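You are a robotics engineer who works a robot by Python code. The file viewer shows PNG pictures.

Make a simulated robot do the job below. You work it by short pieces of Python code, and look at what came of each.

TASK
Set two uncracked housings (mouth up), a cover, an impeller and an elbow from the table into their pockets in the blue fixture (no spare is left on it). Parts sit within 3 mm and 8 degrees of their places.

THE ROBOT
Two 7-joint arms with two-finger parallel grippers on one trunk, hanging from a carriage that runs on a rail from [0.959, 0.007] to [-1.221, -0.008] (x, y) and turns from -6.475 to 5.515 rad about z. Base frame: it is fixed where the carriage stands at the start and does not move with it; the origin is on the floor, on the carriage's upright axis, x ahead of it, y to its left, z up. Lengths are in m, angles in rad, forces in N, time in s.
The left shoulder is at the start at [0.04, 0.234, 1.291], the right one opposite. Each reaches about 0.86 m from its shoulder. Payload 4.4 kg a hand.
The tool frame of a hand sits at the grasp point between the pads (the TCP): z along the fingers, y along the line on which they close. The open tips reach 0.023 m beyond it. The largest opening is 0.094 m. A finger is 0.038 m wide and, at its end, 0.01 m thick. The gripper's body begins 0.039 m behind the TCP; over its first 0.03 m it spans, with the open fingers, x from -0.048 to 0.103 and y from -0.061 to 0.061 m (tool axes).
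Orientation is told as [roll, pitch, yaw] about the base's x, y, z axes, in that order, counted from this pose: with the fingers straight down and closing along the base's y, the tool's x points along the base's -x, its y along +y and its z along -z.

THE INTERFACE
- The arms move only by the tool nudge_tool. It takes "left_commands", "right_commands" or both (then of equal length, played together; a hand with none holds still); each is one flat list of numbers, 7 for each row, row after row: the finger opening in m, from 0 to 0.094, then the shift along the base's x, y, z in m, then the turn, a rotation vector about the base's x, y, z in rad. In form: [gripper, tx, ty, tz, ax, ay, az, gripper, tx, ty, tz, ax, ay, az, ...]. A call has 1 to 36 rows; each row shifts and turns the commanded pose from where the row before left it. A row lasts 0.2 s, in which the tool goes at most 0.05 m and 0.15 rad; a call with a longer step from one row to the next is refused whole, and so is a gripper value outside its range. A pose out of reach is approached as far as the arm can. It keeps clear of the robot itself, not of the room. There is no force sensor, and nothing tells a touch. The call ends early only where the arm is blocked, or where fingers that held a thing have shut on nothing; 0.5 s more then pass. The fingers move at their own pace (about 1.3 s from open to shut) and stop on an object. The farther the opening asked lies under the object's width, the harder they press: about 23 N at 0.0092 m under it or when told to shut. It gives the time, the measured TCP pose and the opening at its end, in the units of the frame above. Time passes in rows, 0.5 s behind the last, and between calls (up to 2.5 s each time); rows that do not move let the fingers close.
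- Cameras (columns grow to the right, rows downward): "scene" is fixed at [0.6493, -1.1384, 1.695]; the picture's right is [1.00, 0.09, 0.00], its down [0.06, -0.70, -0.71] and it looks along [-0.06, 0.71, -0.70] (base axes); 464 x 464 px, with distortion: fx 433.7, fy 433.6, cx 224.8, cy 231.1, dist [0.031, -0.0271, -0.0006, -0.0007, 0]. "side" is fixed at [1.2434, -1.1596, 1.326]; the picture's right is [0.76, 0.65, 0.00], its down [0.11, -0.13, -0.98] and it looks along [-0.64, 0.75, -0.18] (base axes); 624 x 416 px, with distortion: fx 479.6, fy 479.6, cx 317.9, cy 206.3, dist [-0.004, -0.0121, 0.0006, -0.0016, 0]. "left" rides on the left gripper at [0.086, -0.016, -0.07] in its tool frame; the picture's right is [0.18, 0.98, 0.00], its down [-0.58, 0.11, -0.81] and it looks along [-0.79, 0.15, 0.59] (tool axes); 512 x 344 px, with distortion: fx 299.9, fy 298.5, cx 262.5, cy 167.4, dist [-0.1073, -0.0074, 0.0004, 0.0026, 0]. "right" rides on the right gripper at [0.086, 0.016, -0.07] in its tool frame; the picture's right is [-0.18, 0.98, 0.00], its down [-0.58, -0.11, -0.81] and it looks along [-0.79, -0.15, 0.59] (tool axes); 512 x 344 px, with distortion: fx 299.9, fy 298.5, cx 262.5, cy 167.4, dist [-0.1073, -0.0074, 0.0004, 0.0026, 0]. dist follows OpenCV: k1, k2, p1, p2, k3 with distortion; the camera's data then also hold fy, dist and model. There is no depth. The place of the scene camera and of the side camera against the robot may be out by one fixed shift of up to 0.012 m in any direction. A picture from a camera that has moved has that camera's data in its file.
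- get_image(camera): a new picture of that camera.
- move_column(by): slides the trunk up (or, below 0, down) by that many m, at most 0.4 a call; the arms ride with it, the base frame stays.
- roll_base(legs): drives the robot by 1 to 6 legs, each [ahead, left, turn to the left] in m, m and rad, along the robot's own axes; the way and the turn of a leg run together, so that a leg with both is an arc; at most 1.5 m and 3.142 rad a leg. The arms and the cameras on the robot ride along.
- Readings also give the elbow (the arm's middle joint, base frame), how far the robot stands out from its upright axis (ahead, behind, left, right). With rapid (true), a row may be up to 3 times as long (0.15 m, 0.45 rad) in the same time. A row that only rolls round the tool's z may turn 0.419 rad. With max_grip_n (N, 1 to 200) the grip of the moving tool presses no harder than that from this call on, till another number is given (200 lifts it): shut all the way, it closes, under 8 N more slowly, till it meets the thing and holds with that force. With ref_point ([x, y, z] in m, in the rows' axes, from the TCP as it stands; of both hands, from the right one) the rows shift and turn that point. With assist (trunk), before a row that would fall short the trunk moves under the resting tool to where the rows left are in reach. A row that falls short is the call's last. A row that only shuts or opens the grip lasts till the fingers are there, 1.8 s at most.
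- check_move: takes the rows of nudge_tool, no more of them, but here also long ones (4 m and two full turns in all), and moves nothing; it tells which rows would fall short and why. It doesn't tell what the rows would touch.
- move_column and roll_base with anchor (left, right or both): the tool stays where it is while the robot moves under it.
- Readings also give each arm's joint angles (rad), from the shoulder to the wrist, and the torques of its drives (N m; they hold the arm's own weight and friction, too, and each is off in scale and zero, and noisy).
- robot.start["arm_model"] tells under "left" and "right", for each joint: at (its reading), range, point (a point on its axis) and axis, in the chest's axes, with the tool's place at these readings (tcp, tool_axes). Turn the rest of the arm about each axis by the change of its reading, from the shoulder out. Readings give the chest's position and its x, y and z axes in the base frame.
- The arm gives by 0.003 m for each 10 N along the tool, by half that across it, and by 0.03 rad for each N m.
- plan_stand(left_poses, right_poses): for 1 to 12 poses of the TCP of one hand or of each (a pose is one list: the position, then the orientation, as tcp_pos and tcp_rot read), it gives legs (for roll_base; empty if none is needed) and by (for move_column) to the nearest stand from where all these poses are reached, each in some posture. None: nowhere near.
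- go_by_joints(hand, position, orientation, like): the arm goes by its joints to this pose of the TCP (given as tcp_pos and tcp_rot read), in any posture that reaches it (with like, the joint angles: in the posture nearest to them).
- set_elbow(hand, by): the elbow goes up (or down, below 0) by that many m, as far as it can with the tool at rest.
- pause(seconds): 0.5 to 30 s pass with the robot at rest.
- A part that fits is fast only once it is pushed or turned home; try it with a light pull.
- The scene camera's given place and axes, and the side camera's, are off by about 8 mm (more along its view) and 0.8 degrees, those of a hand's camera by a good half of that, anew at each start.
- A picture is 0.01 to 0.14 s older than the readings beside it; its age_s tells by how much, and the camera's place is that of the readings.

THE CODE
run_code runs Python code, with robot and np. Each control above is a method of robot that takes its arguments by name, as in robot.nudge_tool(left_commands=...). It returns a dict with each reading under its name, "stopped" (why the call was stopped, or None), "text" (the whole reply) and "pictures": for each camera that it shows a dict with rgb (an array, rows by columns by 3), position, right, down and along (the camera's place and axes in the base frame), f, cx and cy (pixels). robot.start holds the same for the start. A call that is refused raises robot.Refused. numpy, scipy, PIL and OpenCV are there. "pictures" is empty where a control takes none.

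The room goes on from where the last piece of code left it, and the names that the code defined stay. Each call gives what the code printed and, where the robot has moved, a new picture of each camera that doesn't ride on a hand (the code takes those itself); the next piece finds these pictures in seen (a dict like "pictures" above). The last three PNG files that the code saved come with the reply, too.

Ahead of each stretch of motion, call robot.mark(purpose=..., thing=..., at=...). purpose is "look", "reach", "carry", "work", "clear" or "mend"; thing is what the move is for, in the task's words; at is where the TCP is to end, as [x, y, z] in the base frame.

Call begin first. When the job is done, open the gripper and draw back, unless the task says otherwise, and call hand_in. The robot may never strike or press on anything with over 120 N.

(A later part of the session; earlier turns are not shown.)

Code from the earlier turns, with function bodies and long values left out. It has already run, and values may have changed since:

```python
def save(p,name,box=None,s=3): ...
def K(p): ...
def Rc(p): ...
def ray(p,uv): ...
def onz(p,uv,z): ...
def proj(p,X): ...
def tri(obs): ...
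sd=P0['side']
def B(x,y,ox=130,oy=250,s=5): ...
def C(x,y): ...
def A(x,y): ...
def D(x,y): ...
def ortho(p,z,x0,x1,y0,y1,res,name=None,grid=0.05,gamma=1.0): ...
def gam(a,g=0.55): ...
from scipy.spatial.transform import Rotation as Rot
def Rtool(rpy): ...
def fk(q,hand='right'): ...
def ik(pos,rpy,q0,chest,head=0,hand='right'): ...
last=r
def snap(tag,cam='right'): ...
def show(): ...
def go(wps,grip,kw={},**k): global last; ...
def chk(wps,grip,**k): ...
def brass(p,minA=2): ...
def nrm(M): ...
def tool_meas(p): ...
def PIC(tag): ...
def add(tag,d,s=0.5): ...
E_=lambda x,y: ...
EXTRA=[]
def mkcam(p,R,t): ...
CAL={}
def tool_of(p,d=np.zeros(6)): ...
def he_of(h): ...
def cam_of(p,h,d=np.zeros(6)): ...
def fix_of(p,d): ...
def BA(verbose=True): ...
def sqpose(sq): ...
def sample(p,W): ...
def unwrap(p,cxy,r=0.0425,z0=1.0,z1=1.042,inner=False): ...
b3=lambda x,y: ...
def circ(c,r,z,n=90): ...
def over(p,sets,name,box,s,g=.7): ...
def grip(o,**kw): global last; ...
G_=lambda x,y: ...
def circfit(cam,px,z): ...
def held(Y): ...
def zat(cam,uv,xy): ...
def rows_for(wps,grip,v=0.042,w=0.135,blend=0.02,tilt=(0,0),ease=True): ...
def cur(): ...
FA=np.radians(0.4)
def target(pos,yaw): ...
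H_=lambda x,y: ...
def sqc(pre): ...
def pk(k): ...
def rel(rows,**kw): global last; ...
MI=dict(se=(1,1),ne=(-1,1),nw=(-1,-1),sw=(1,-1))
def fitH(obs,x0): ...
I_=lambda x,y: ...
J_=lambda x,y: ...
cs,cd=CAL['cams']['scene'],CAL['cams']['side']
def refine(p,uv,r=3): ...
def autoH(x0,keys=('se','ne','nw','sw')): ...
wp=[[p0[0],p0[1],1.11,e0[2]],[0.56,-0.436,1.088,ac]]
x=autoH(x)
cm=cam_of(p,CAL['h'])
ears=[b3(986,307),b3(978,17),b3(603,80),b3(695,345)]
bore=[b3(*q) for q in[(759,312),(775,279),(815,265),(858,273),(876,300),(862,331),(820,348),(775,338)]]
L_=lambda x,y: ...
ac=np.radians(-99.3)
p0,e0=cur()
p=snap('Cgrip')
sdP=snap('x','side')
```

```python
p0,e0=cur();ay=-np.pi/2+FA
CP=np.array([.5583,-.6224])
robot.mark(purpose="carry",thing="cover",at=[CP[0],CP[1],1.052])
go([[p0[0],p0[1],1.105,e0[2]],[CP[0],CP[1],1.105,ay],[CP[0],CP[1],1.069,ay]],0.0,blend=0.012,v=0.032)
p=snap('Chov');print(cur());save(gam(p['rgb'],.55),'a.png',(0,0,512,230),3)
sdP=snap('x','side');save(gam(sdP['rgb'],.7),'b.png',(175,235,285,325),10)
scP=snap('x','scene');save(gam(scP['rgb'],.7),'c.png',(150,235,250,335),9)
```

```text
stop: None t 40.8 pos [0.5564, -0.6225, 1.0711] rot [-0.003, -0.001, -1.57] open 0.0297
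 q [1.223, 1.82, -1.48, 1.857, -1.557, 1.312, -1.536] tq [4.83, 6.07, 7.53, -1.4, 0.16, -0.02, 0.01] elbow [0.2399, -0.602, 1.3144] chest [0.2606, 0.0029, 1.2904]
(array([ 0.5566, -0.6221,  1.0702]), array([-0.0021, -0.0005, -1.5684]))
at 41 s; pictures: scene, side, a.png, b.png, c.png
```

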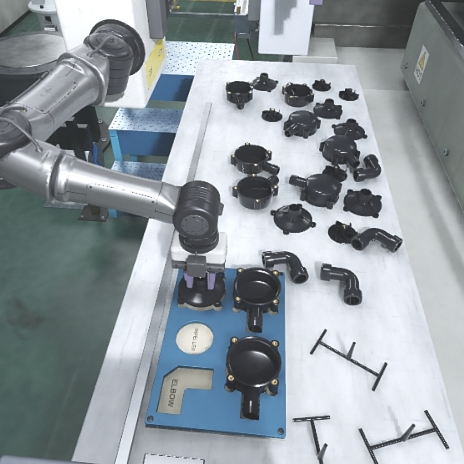

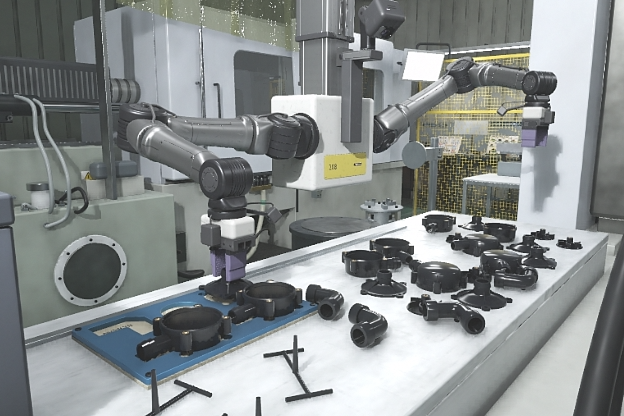

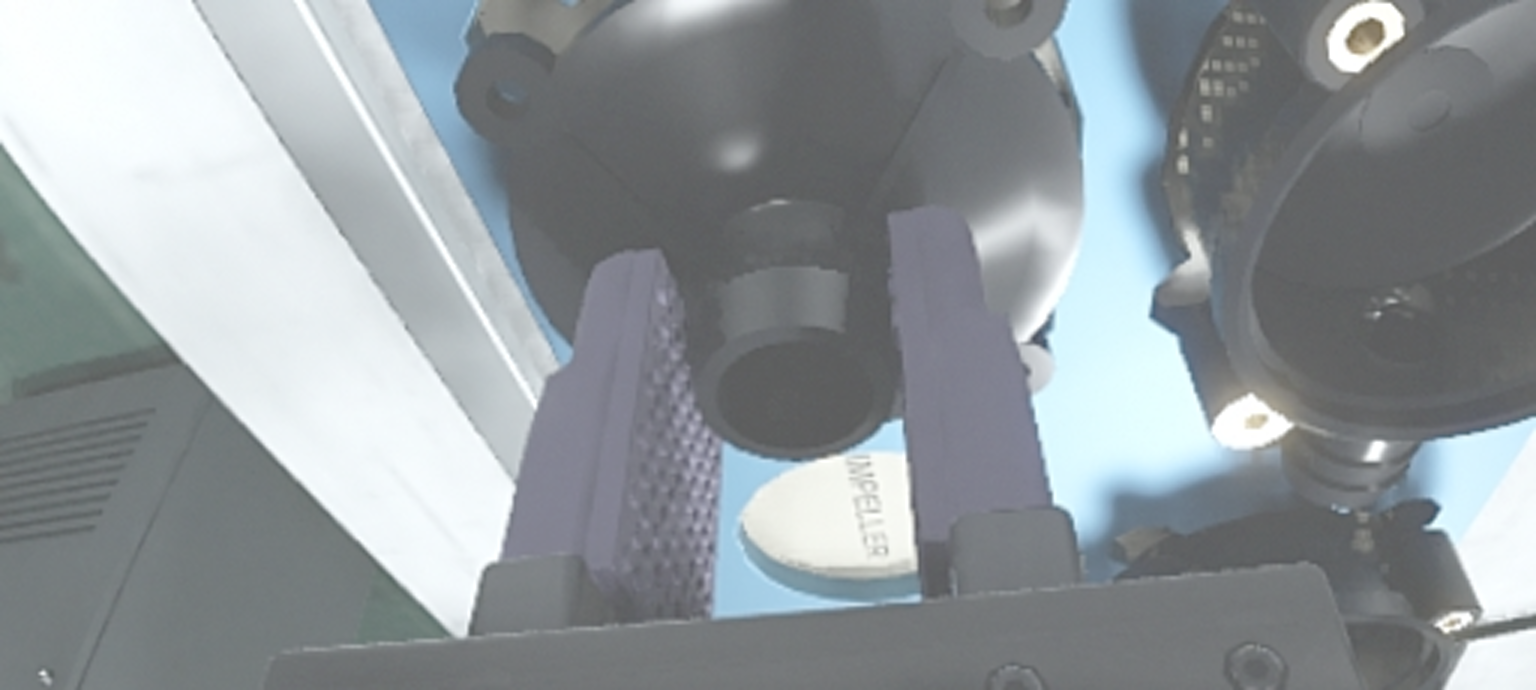

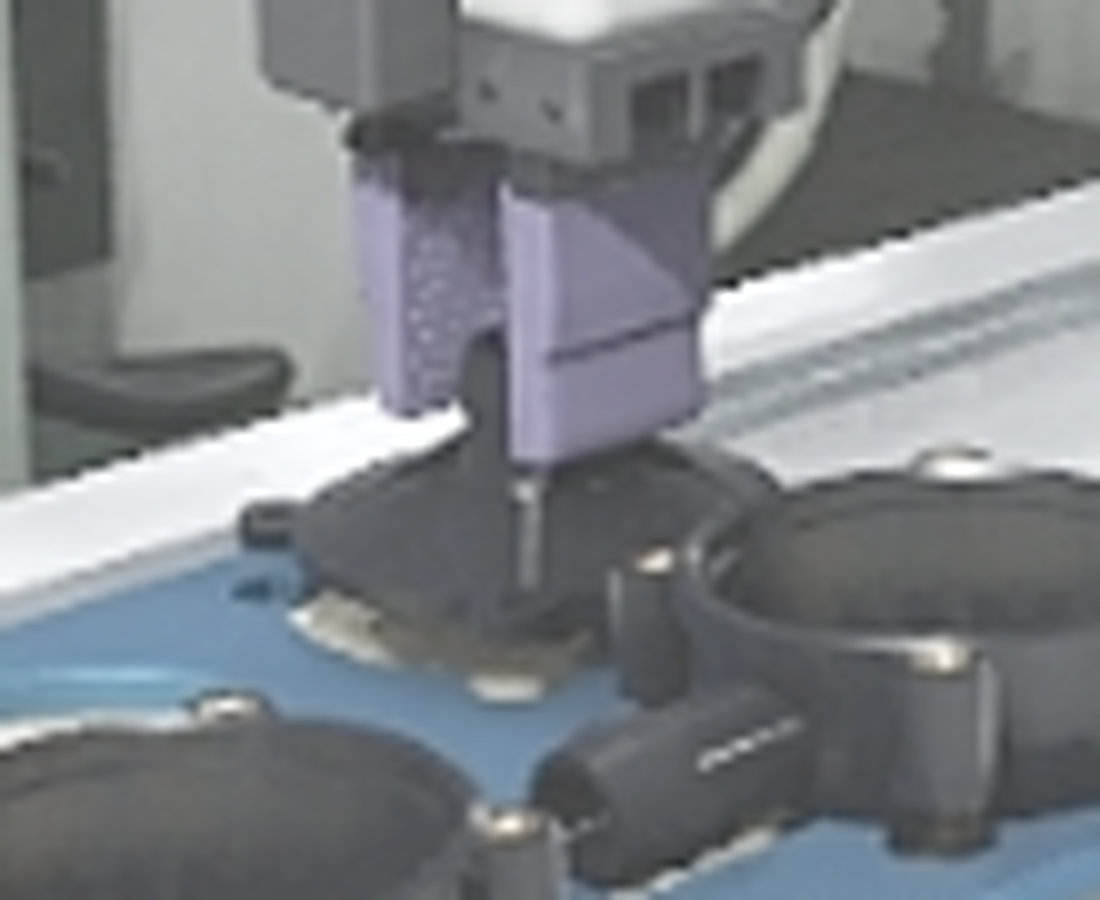

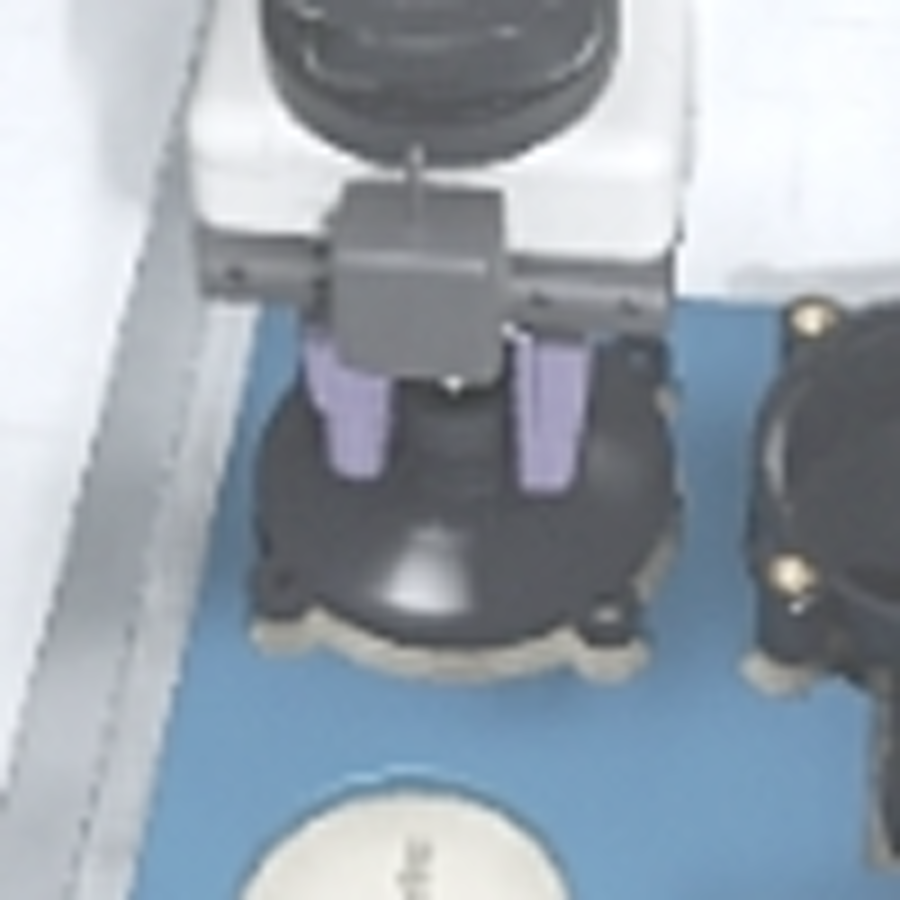

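```python
scP=snap('x','scene');sdP=snap('x','side')
xP1=x.copy()
for pre,xx in(('q_',xP1),('r_',np.array([.667,-.779,1.0439,0,0,np.radians(-89.7)]))):
    R=Rot.from_euler('xyz',xx[3:]).as_matrix()
    for k in MI:
        W=xx[:3]+R@np.r_[MI[k],0]*.03465;CAL['X'][pre+k]=W
        for nm,c,im,sg in(('scene',cs,scP,.4),('side',cd,sdP,.7)):
            uv=refine(im,proj(c,W)[0],3.5)
            if uv is not None: add(nm,{pre+k:uv},sg)
    EXTRA.append(sqc(pre))
add('Chov',dict(q_nw=b3(1366,37),q_sw=b3(1256,420),r_ne=b3(1456,621)),0.8)
add('P1down',dict(pin=b3(370,445)),0.7)
add('Cpre',dict(s_farL=b3(778,551),s_farR=b3(1510,413),c1=b3(817,307),q_ne=b3(1487,560)),0.7)
BA();cs,cd=CAL['cams']['scene'],CAL['cams']['side']
for pre in('q_','r_'):
    hc,hR=held(np.array([CAL['X'][pre+k] for k in('se','ne','nw','sw')]));print(hc,hR.as_euler('xyz',degrees=True))
print(pk('P1'),pk('P2'),pk('cov'),CAL['X']['pin'],CAL['X']['ip'])
cm=CAL['cams']['Chov'];tz=tool_of(p,CAL['D']['Chov'])[1];print('tcp',tz)
Y=onz(cm,[b3(510,94),b3(1008,5)],tz[2]-.043);print(Y,np.linalg.norm(Y[1]-Y[0]),np.degrees(np.arctan2(*(Y[1]-Y[0])[1::-1])),Y.mean(0)-[0,.0346,0])
print(onz(cm,b3(797,396),tz[2]-.0102))
```

```text
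cost 46.75010529246135 n 514 256
he [ 0.0031 -0.0003 -0.0053  0.0011  0.0028  0.0047] +- [0.0004 0.0003 0.0008 0.0016 0.0014 0.0013]
scene [ 0.0044 -0.0072  0.0047 -0.0048  0.0044  0.0084] side [-0.0048 -0.0032  0.0023 -0.0023 -0.001   0.0056] misc [0.0178 0.023  0.049  1.0374] [0.0003 0.0007 0.0001 0.0009]
scene rms 0.2 max 0.72 h4_se 
side rms 0.3 max 0.89 e3 
Chov rms 0.4 max 0.51 r_ne [ 0.0005  0.0003 -0.0001  0.0003  0.0001 -0.0001]
Cpre rms 0.31 max 0.43 s_farL [-0.0001 -0.0001  0.     -0.      0.0003  0.    ]
H3at rms 0.49 max 0.98 h1_e [-0.0006 -0.0004  0.0006 -0.0003 -0.0001 -0.0002]
H3pre rms 0.15 max 0.22 h2_e [ 0.0002  0.0002 -0.0001  0.0002 -0.0002  0.    ]
H4at rms 0.31 max 0.53 h4_sw [-0.0003 -0.     -0.0003  0.      0.0001 -0.0001]
H4pre rms 0.19 max 0.26 h4_se [ 0.0007  0.0002  0.0001  0.     -0.0006  0.0003]
H4side rms 0.29 max 0.47 h4_ne [ 0.     -0.0002 -0.0002 -0.0003  0.0002  0.0001]
P1down rms 0.3 max 0.3 pin [ 0.0003  0.     -0.0002  0.     -0.0002 -0.    ]
P1hov rms 0.38 max 0.59 n_se [ 0.0002  0.0003  0.0005 -0.0001  0.0002  0.0002]
P2down rms 0.36 max 1.04 e3 [ 0.0006 -0.0006  0.0001 -0.0002 -0.0005  0.0004]
P2hov rms 0.27 max 0.83 e3 [-0.0006  0.0004 -0.0005  0.0002  0.0001 -0.0005]
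P2pre rms 0.34 max 0.54 e3 [-0.0004  0.      0.0002 -0.0003  0.0006 -0.0005]
rolled rms 0.26 max 0.72 c2 [-0.0003 -0.0003 -0.0001 -0.0008  0.0006  0.0001]
start rms 0.28 max 0.49 c1 [-0.0002  0.0001  0.0001  0.0007  0.0001  0.0004]
[ 0.6654 -0.622   1.0438] [ -0.5832   0.0748 -88.9394]
[ 0.6668 -0.7792  1.0436] [  0.8444  -0.1101 -90.0693]
[ 0.6649 -0.622   1.0125] [ 0.6658 -0.7788  1.0125] [ 0.5588 -0.623   1.0125] [ 0.5579 -0.622   1.0283] [ 0.5589 -0.7271  1.0125]
tcp [ 0.5571 -0.6217  1.0701]
[[ 0.5222 -0.588   1.0271]
 [ 0.5908 -0.588   1.0271]] 0.06850551548447033 -0.012538720998283225 [ 0.5565 -0.6226  1.0271]
[[ 0.5572 -0.6222  1.0599]]
at 41 s; pictures: none, as the robot has not moved
```

```python
p0,e0=cur()
robot.mark(purpose="carry",thing="cover",at=[p0[0]+.0014,p0[1],p0[2]-.018])
rel([[0,.001,0,-.005,0,0,.005],[0,.0003,0,-.006],[0,0,0,-.0045],[0,0,0,-.0028]])
p=snap('Cdown');print(cur(),cur()[0]-p0);save(gam(p['rgb'],.55),'a.png',(0,0,512,230),3)
sdP=snap('x','side');save(gam(sdP['rgb'],.7),'b.png',(175,235,285,325),10)
scP=snap('x','scene');save(gam(scP['rgb'],.7),'c.png',(150,235,250,335),9)
```

```text
stop: None t 41.7 pos [0.5577, -0.6225, 1.0531] rot [0.003, 0.003, -1.559] open 0.0297
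 q [1.203, 1.806, -1.51, 1.845, -1.566, 1.26, -1.546] tq [3.88, 6.04, 6.56, -3.14, -0.37, -0.09, 0.04] elbow [0.247, -0.6014, 1.3139] chest [0.2605, 0.0027, 1.2905]
(array([ 0.5576, -0.6224,  1.053 ]), array([ 0.0016,  0.0026, -1.5595])) [ 0.0009 -0.0003 -0.0173]
at 42 s; pictures: scene, side, a.png, b.png, c.png
```

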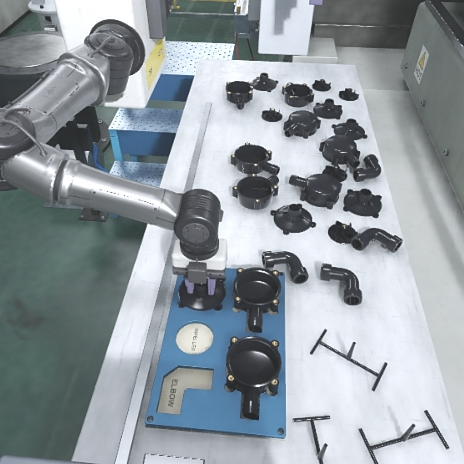

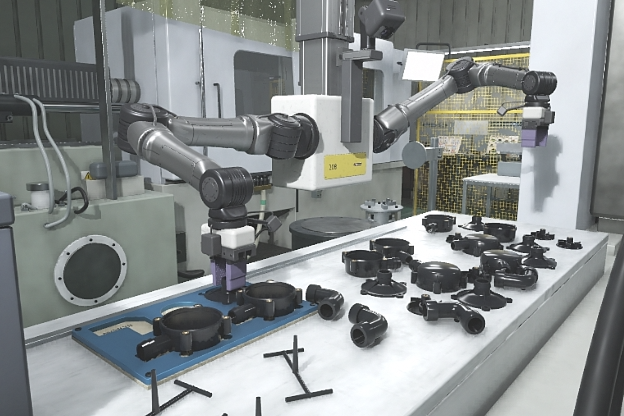

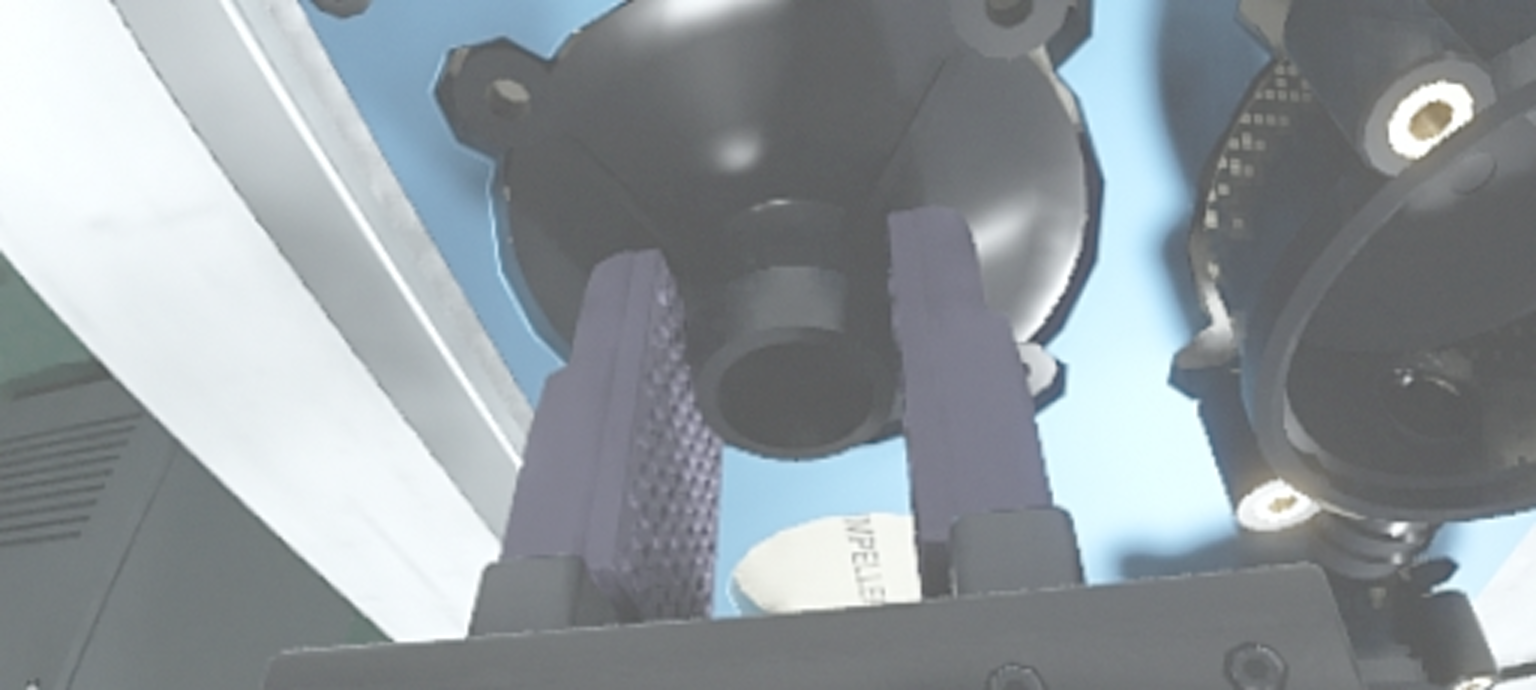

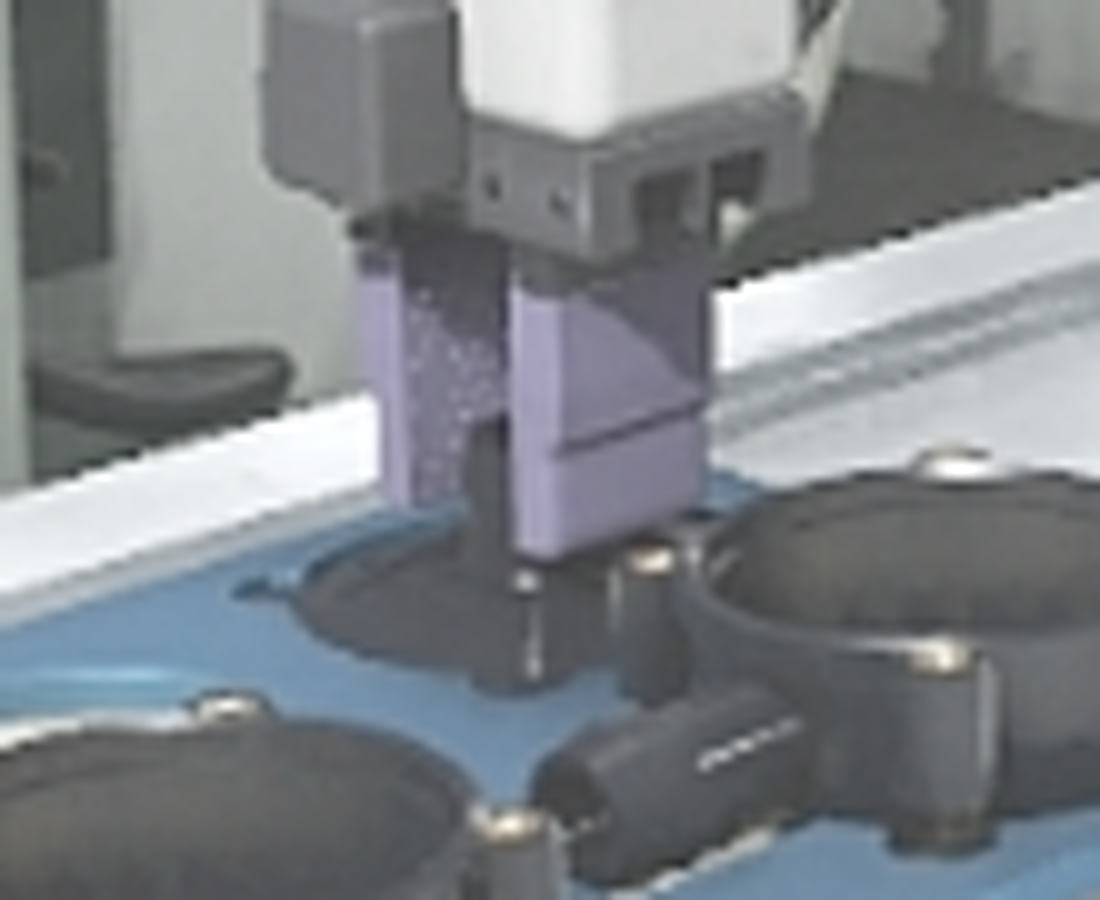

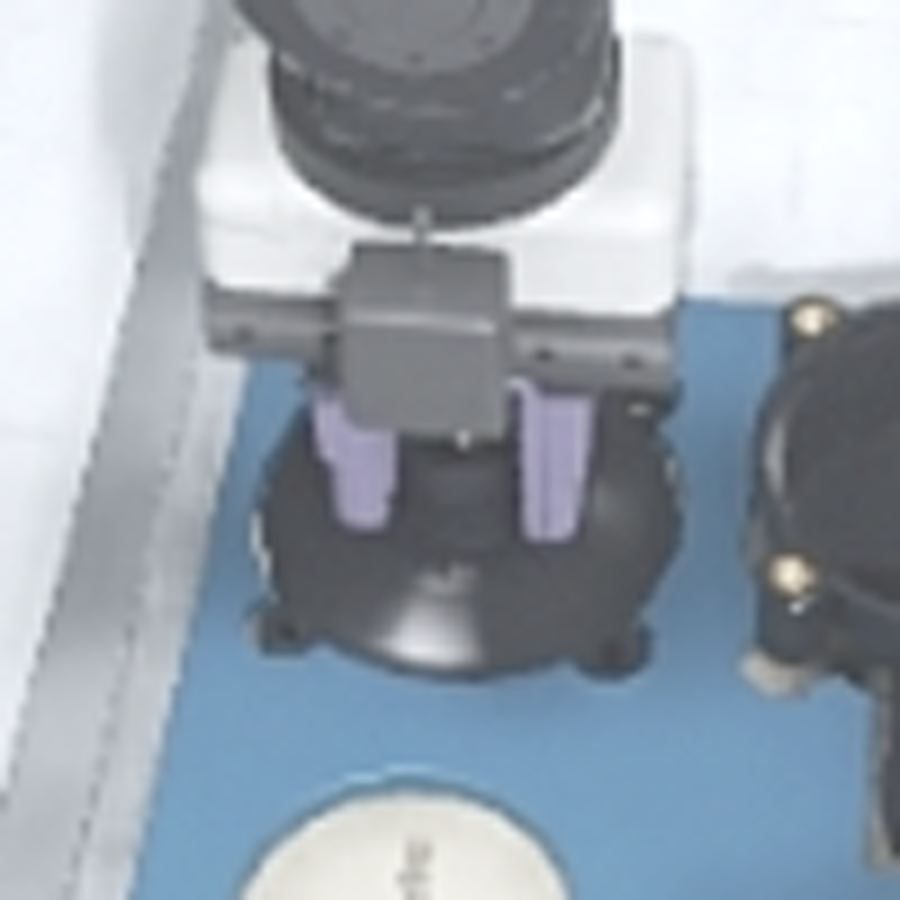

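```python
p0,e0=cur()
robot.mark(purpose="clear",thing="cover",at=[p0[0],p0[1],1.10])
grip(0.045)
ai=-0.7;I2=CAL['X']['imp2'];print(I2)
wp=[[p0[0],p0[1],1.11,e0[2]],[0.76,-0.45,1.105,-0.95],[I2[0]-.018*np.cos(ai),I2[1]-.018*np.sin(ai),1.083,ai]]
robot.mark(purpose="reach",thing="impeller",at=[I2[0],I2[1],1.037])
go(wp,0.045,blend=0.016,v=0.04)
p=snap('Ipre');save(gam(p['rgb'],.55),'a.png',(0,0,512,230),3);print(cur())
sdP=snap('x','side');save(gam(sdP['rgb'],.6),'b.png',(385,250,495,340),10)
scP=snap('x','scene');save(gam(scP['rgb'],.7),'c.png',(150,200,410,335),5)
```

```text
stop: None t 42.7 pos [0.5568, -0.6218, 1.0504] rot [-0.003, -0.005, -1.561] open 0.0456
 q [1.199, 1.806, -1.511, 1.848, -1.576, 1.258, -1.538] tq [5.31, 5.66, 7.39, -1.87, 0.06, 0.08, 0.06] elbow [0.2459, -0.6031, 1.3129] chest [0.2606, 0.0029, 1.2903]
[ 0.8536 -0.4159  1.0224]
stop: None t 45.8 pos [0.8418, -0.4063, 1.082] rot [0.001, 0.003, -0.704] open 0.0456
 q [1.353, 0.958, -1.361, 1.428, -1.695, 1.583, -1.984] tq [23.79, 2.86, 7.75, 1.19, 0.07, 0.04, 0.09] elbow [0.5352, -0.5222, 1.2459] chest [0.2606, 0.0029, 1.2904]
(array([ 0.8421, -0.4059,  1.0824]), array([ 0.0008,  0.0028, -0.7032]))
at 46 s; pictures: scene, side, a.png, b.png, c.png
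```

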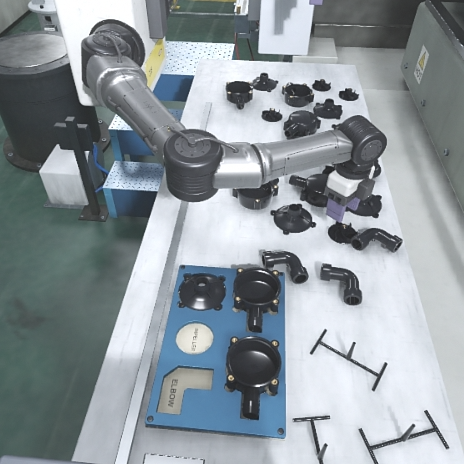

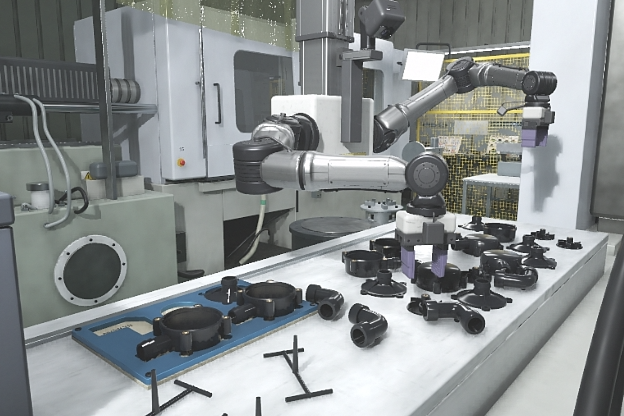

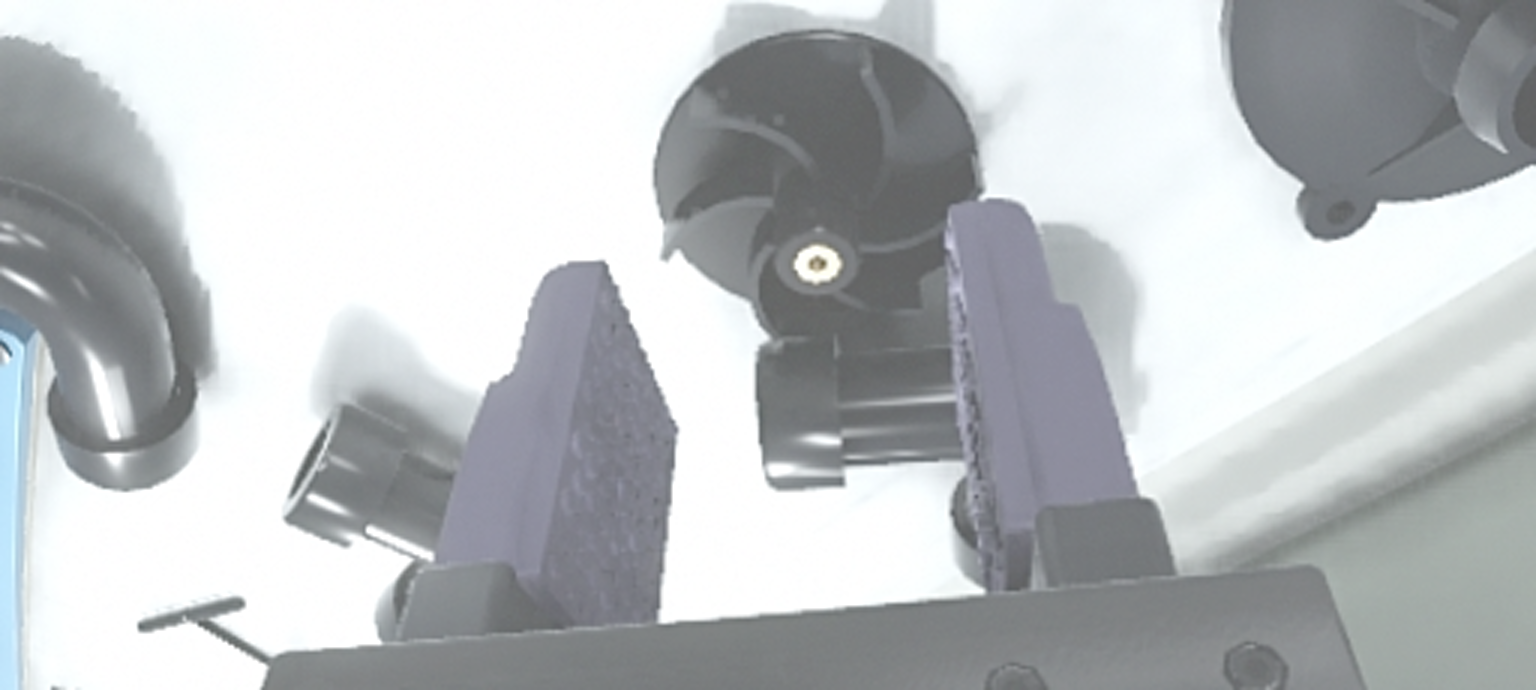

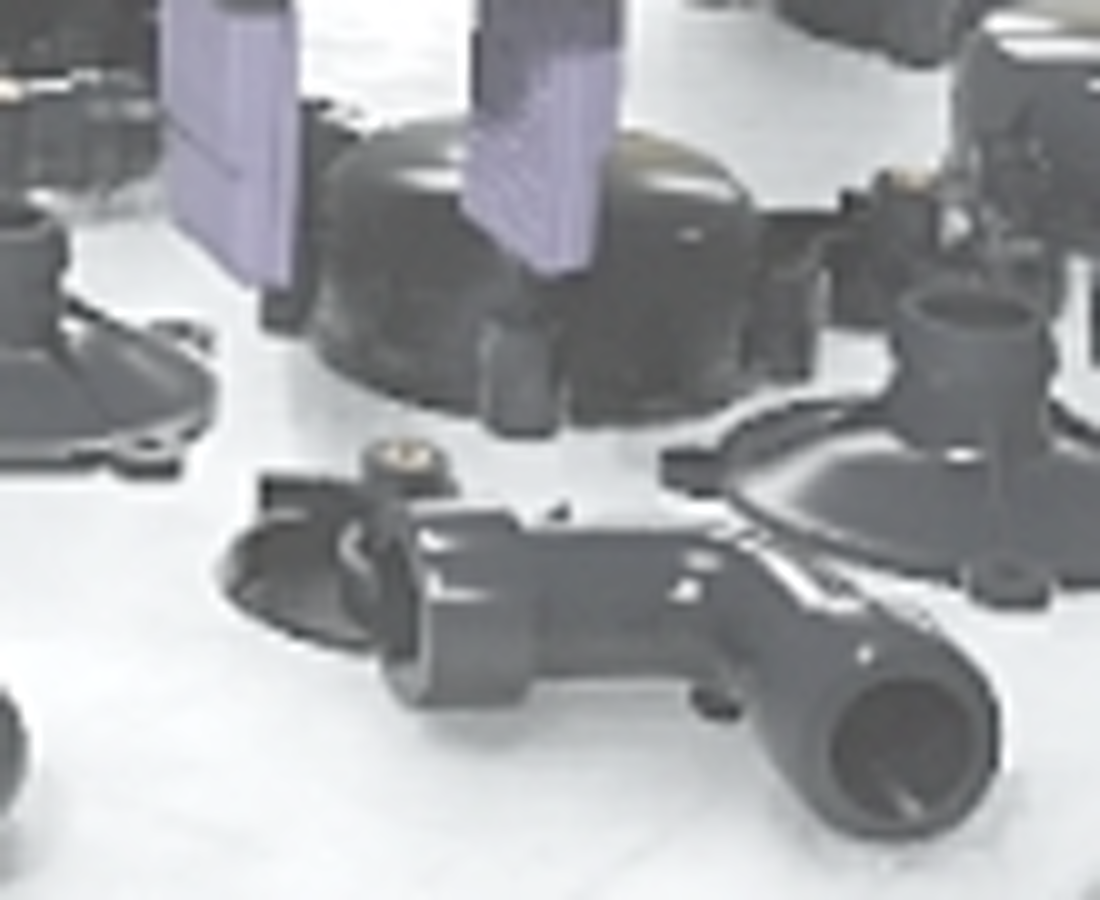

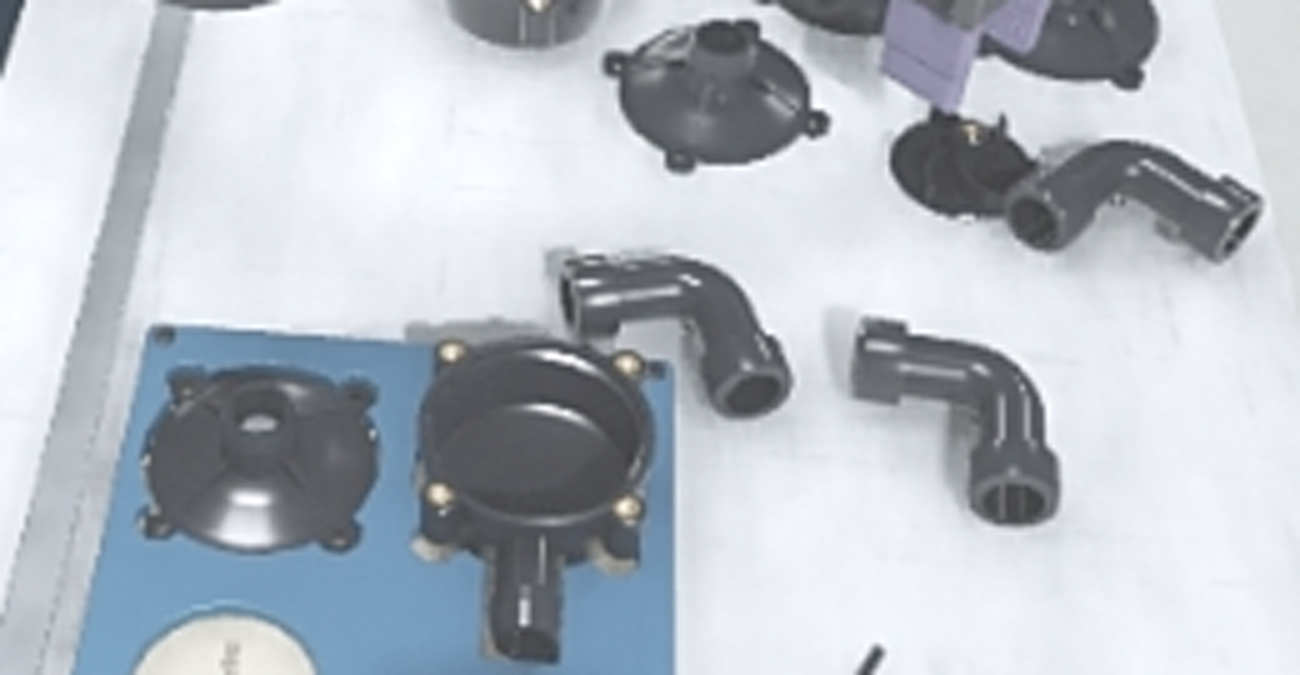

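```python
add('Ipre',dict(imp2=b3(817,263)),0.4)
add('Cdown',dict(q_nw=b3(1431,120),q_sw=b3(1280,503)),0.8)
BA(False);cs,cd=CAL['cams']['scene'],CAL['cams']['side'];cm=CAL['cams']['Ipre'];I2=CAL['X']['imp2'];print(I2,CAL['D']['Ipre'],CAL['h'],CAL['X']['ip'])
M_=lambda x,y:B(x,y,385,250,10)
print('hub',circfit(cm,[b3(*q) for q in[(776,264),(790,237),(818,229),(848,240),(859,263),(845,287),(817,296),(788,287)]],I2[2]))
print('disc',circfit(cm,[b3(*q) for q in[(654,180),(665,125),(700,268),(748,298),(975,150),(983,190)]],1.001))
print('blade tip',tri([(cm,b3(663,261)),(cd,M_(260,482))]))
for z in(1.011,1.013,1.015):
    Y=onz(cm,[b3(663,261),b3(690,113),b3(866,66),b3(775,343)],z);print(z,np.hypot(*(Y-I2)[:,:2].T))
print('side blade',zat(cd,M_(262,480),I2[:2]),zat(cd,M_(360,487),I2[:2]))
print('elbow socket',tri([(cm,b3(803,412)),(cs,B(1048,207,150,200,5)),(cd,M_(470,605))]))
save(gam(sd['rgb'],.6),'a.png',(525,222,590,255),14)
ortho(cm,1.015,0.80,0.96,-0.52,-0.36,0.0002,'b.png',grid=0.02,gamma=.6)
```

```text
[ 0.8548 -0.416   1.023 ] [-0.0006 -0.     -0.0003  0.      0.0003 -0.    ] [ 0.0034 -0.0003 -0.0053  0.0018  0.0025  0.005 ] [ 0.5589 -0.7272  1.0126]
hub (array([ 0.855 , -0.4161,  0.0078]), np.float64(0.0001407699898953148))
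disc (array([ 0.8542, -0.4147,  0.0324]), np.float64(0.0008456482133805121))
blade tip (array([ 0.8342, -0.4358,  1.0195]), [array([1.2, 0.2]), array([-0.4, -0. ])])
1.011 [0.032  0.0327 0.0333 0.0329]
1.013 [0.0313 0.0334 0.0343 0.0311]
1.015 [0.0306 0.0341 0.0352 0.0293]
side blade 1.0171820318358376 1.0172031534903505
elbow socket (array([ 0.8849, -0.4544,  1.016 ]), [array([ 1.4, -0.2]), array([0.2, 0.1]), array([-0.7, -0.2])])
at 46 s; pictures: a.png, b.png
```

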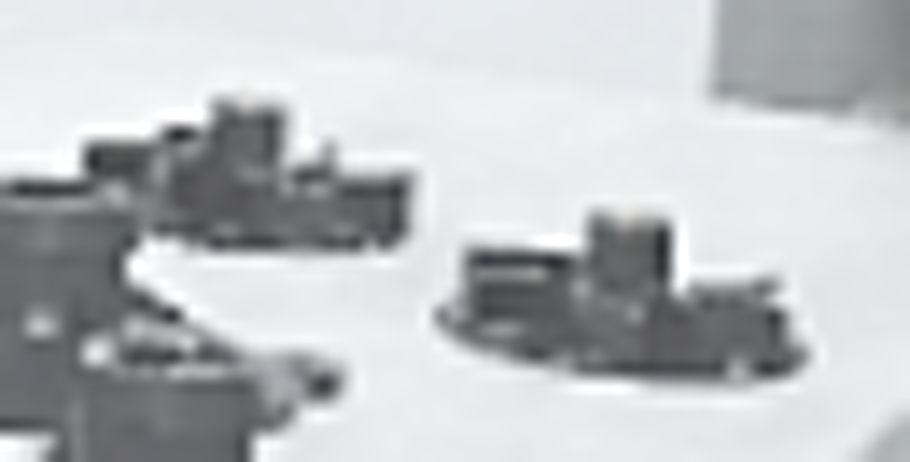

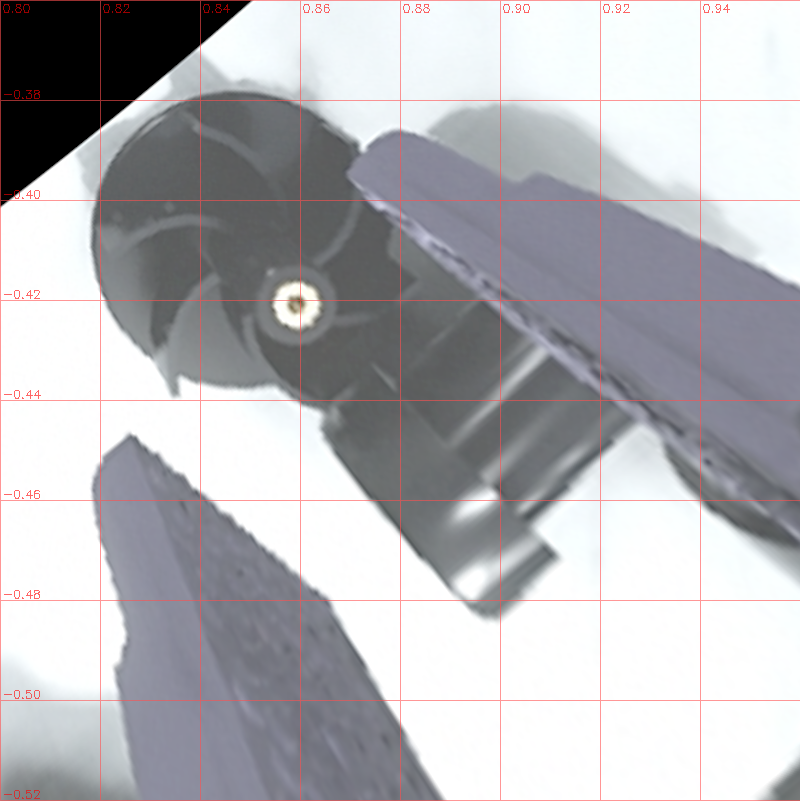

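```python
robot.mark(purpose="reach",thing="impeller",at=[I2[0],I2[1],1.0375])
go([[I2[0]+.0004,I2[1],1.06,ai],[I2[0]+.0004,I2[1],1.0375,ai]],0.034,blend=0.008,v=0.02)
p=snap('Iat');print(cur());save(gam(p['rgb'],.55),'a.png',(0,0,512,230),3)
sdP=snap('x','side');save(gam(sdP['rgb'],.6),'b.png',(385,250,495,340),10)
```

```text
stop: None t 47.2 pos [0.8545, -0.4164, 1.0378] rot [-0.006, -0.001, -0.694] open 0.0344
 q [1.295, 0.913, -1.381, 1.318, -1.728, 1.506, -2.056] tq [24.46, 3.58, 7.63, 1.1, 0.06, 0.05, 0.06] elbow [0.5447, -0.5098, 1.2276] chest [0.2606, 0.0028, 1.2904]
(array([ 0.8554, -0.4165,  1.0377]), array([-0.0058, -0.0009, -0.6948]))
at 47 s; pictures: scene, side, a.png, b.png
```

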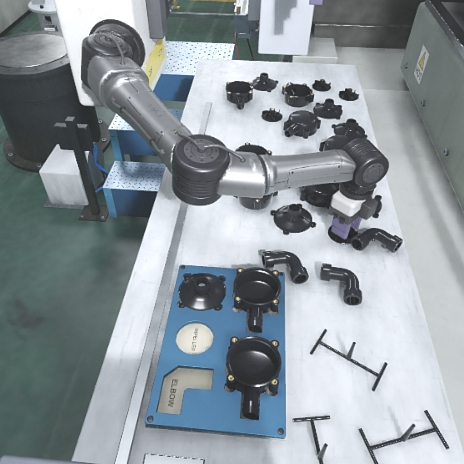

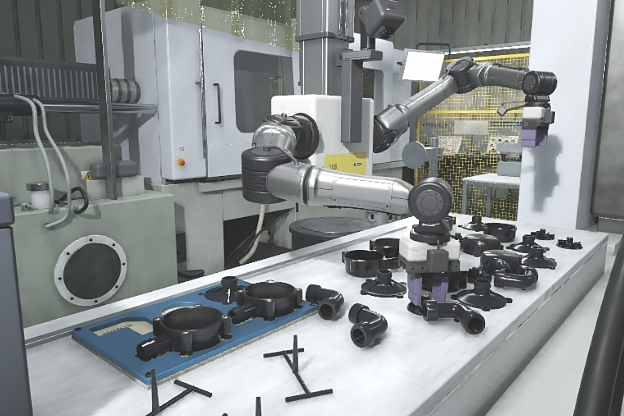

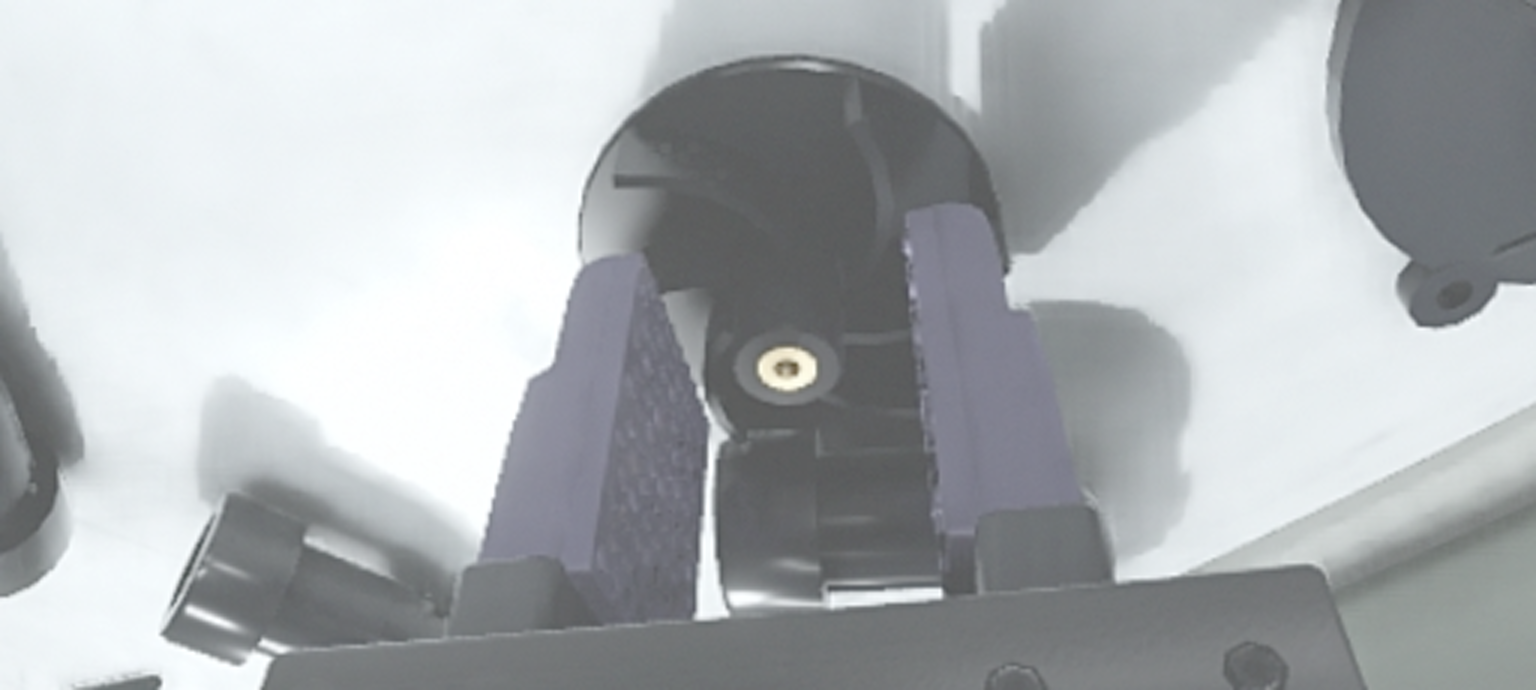

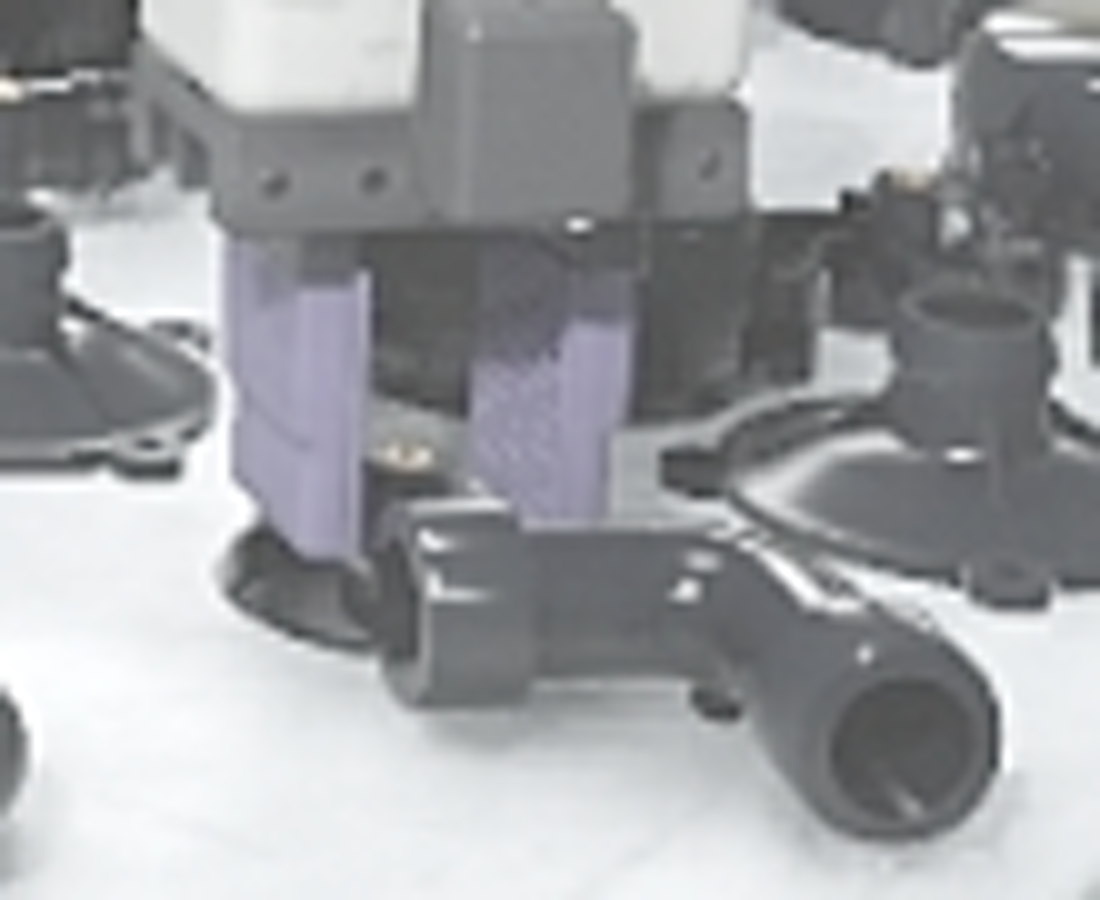

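```python
grip(0.0)
p=snap('Igrip');p0,e0=cur();print(p0,e0);save(gam(p['rgb'],.55),'c.png',(0,0,512,230),2);pI=p0.copy()
IP=CAL['X']['ip']
if 0.011<last['right_opening']<0.019:
    robot.mark(purpose="carry",thing="impeller",at=[IP[0],IP[1],1.044])
    go([[p0[0]-.010,p0[1]+.008,1.058,e0[2]],[p0[0]-.025,p0[1]+.005,1.12,e0[2]-.03],[IP[0],IP[1],1.12,-1.3],[IP[0],IP[1],1.061,-1.3]],0.0,blend=0.014,v=0.036)
    p=snap('Ihov');print(cur());save(gam(p['rgb'],.55),'a.png',(0,0,512,230),3)
    scP=snap('x','scene');save(gam(scP['rgb'],.7),'b.png',(145,285,245,385),9)
```

```text
stop: None t 48.2 pos [0.8544, -0.4165, 1.0377] rot [-0.006, -0.001, -0.694] open 0.0145
 q [1.295, 0.913, -1.381, 1.318, -1.728, 1.504, -2.056] tq [24.89, 3.18, 7.38, 0.69, 0.09, 0.07, 0.07] elbow [0.5461, -0.5113, 1.2304] chest [0.2606, 0.0029, 1.2904]
[ 0.8553 -0.4165  1.0377] [-0.0058 -0.001  -0.6949]
stop: None t 52.3 pos [0.5573, -0.7285, 1.0625] rot [0.004, -0.007, -1.304] open 0.0145
 q [1.216, 1.754, -1.496, 1.473, -1.48, 1.3, -2.133] tq [5.55, 6.18, 7.72, -2.27, 0.16, 0.04, 0.07] elbow [0.2611, -0.6065, 1.3048] chest [0.2605, 0.0029, 1.2904]
(array([ 0.5577, -0.7275,  1.0619]), array([ 0.004 , -0.0059, -1.3037]))
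at 52 s; pictures: scene, side, c.png, a.png, b.png
```

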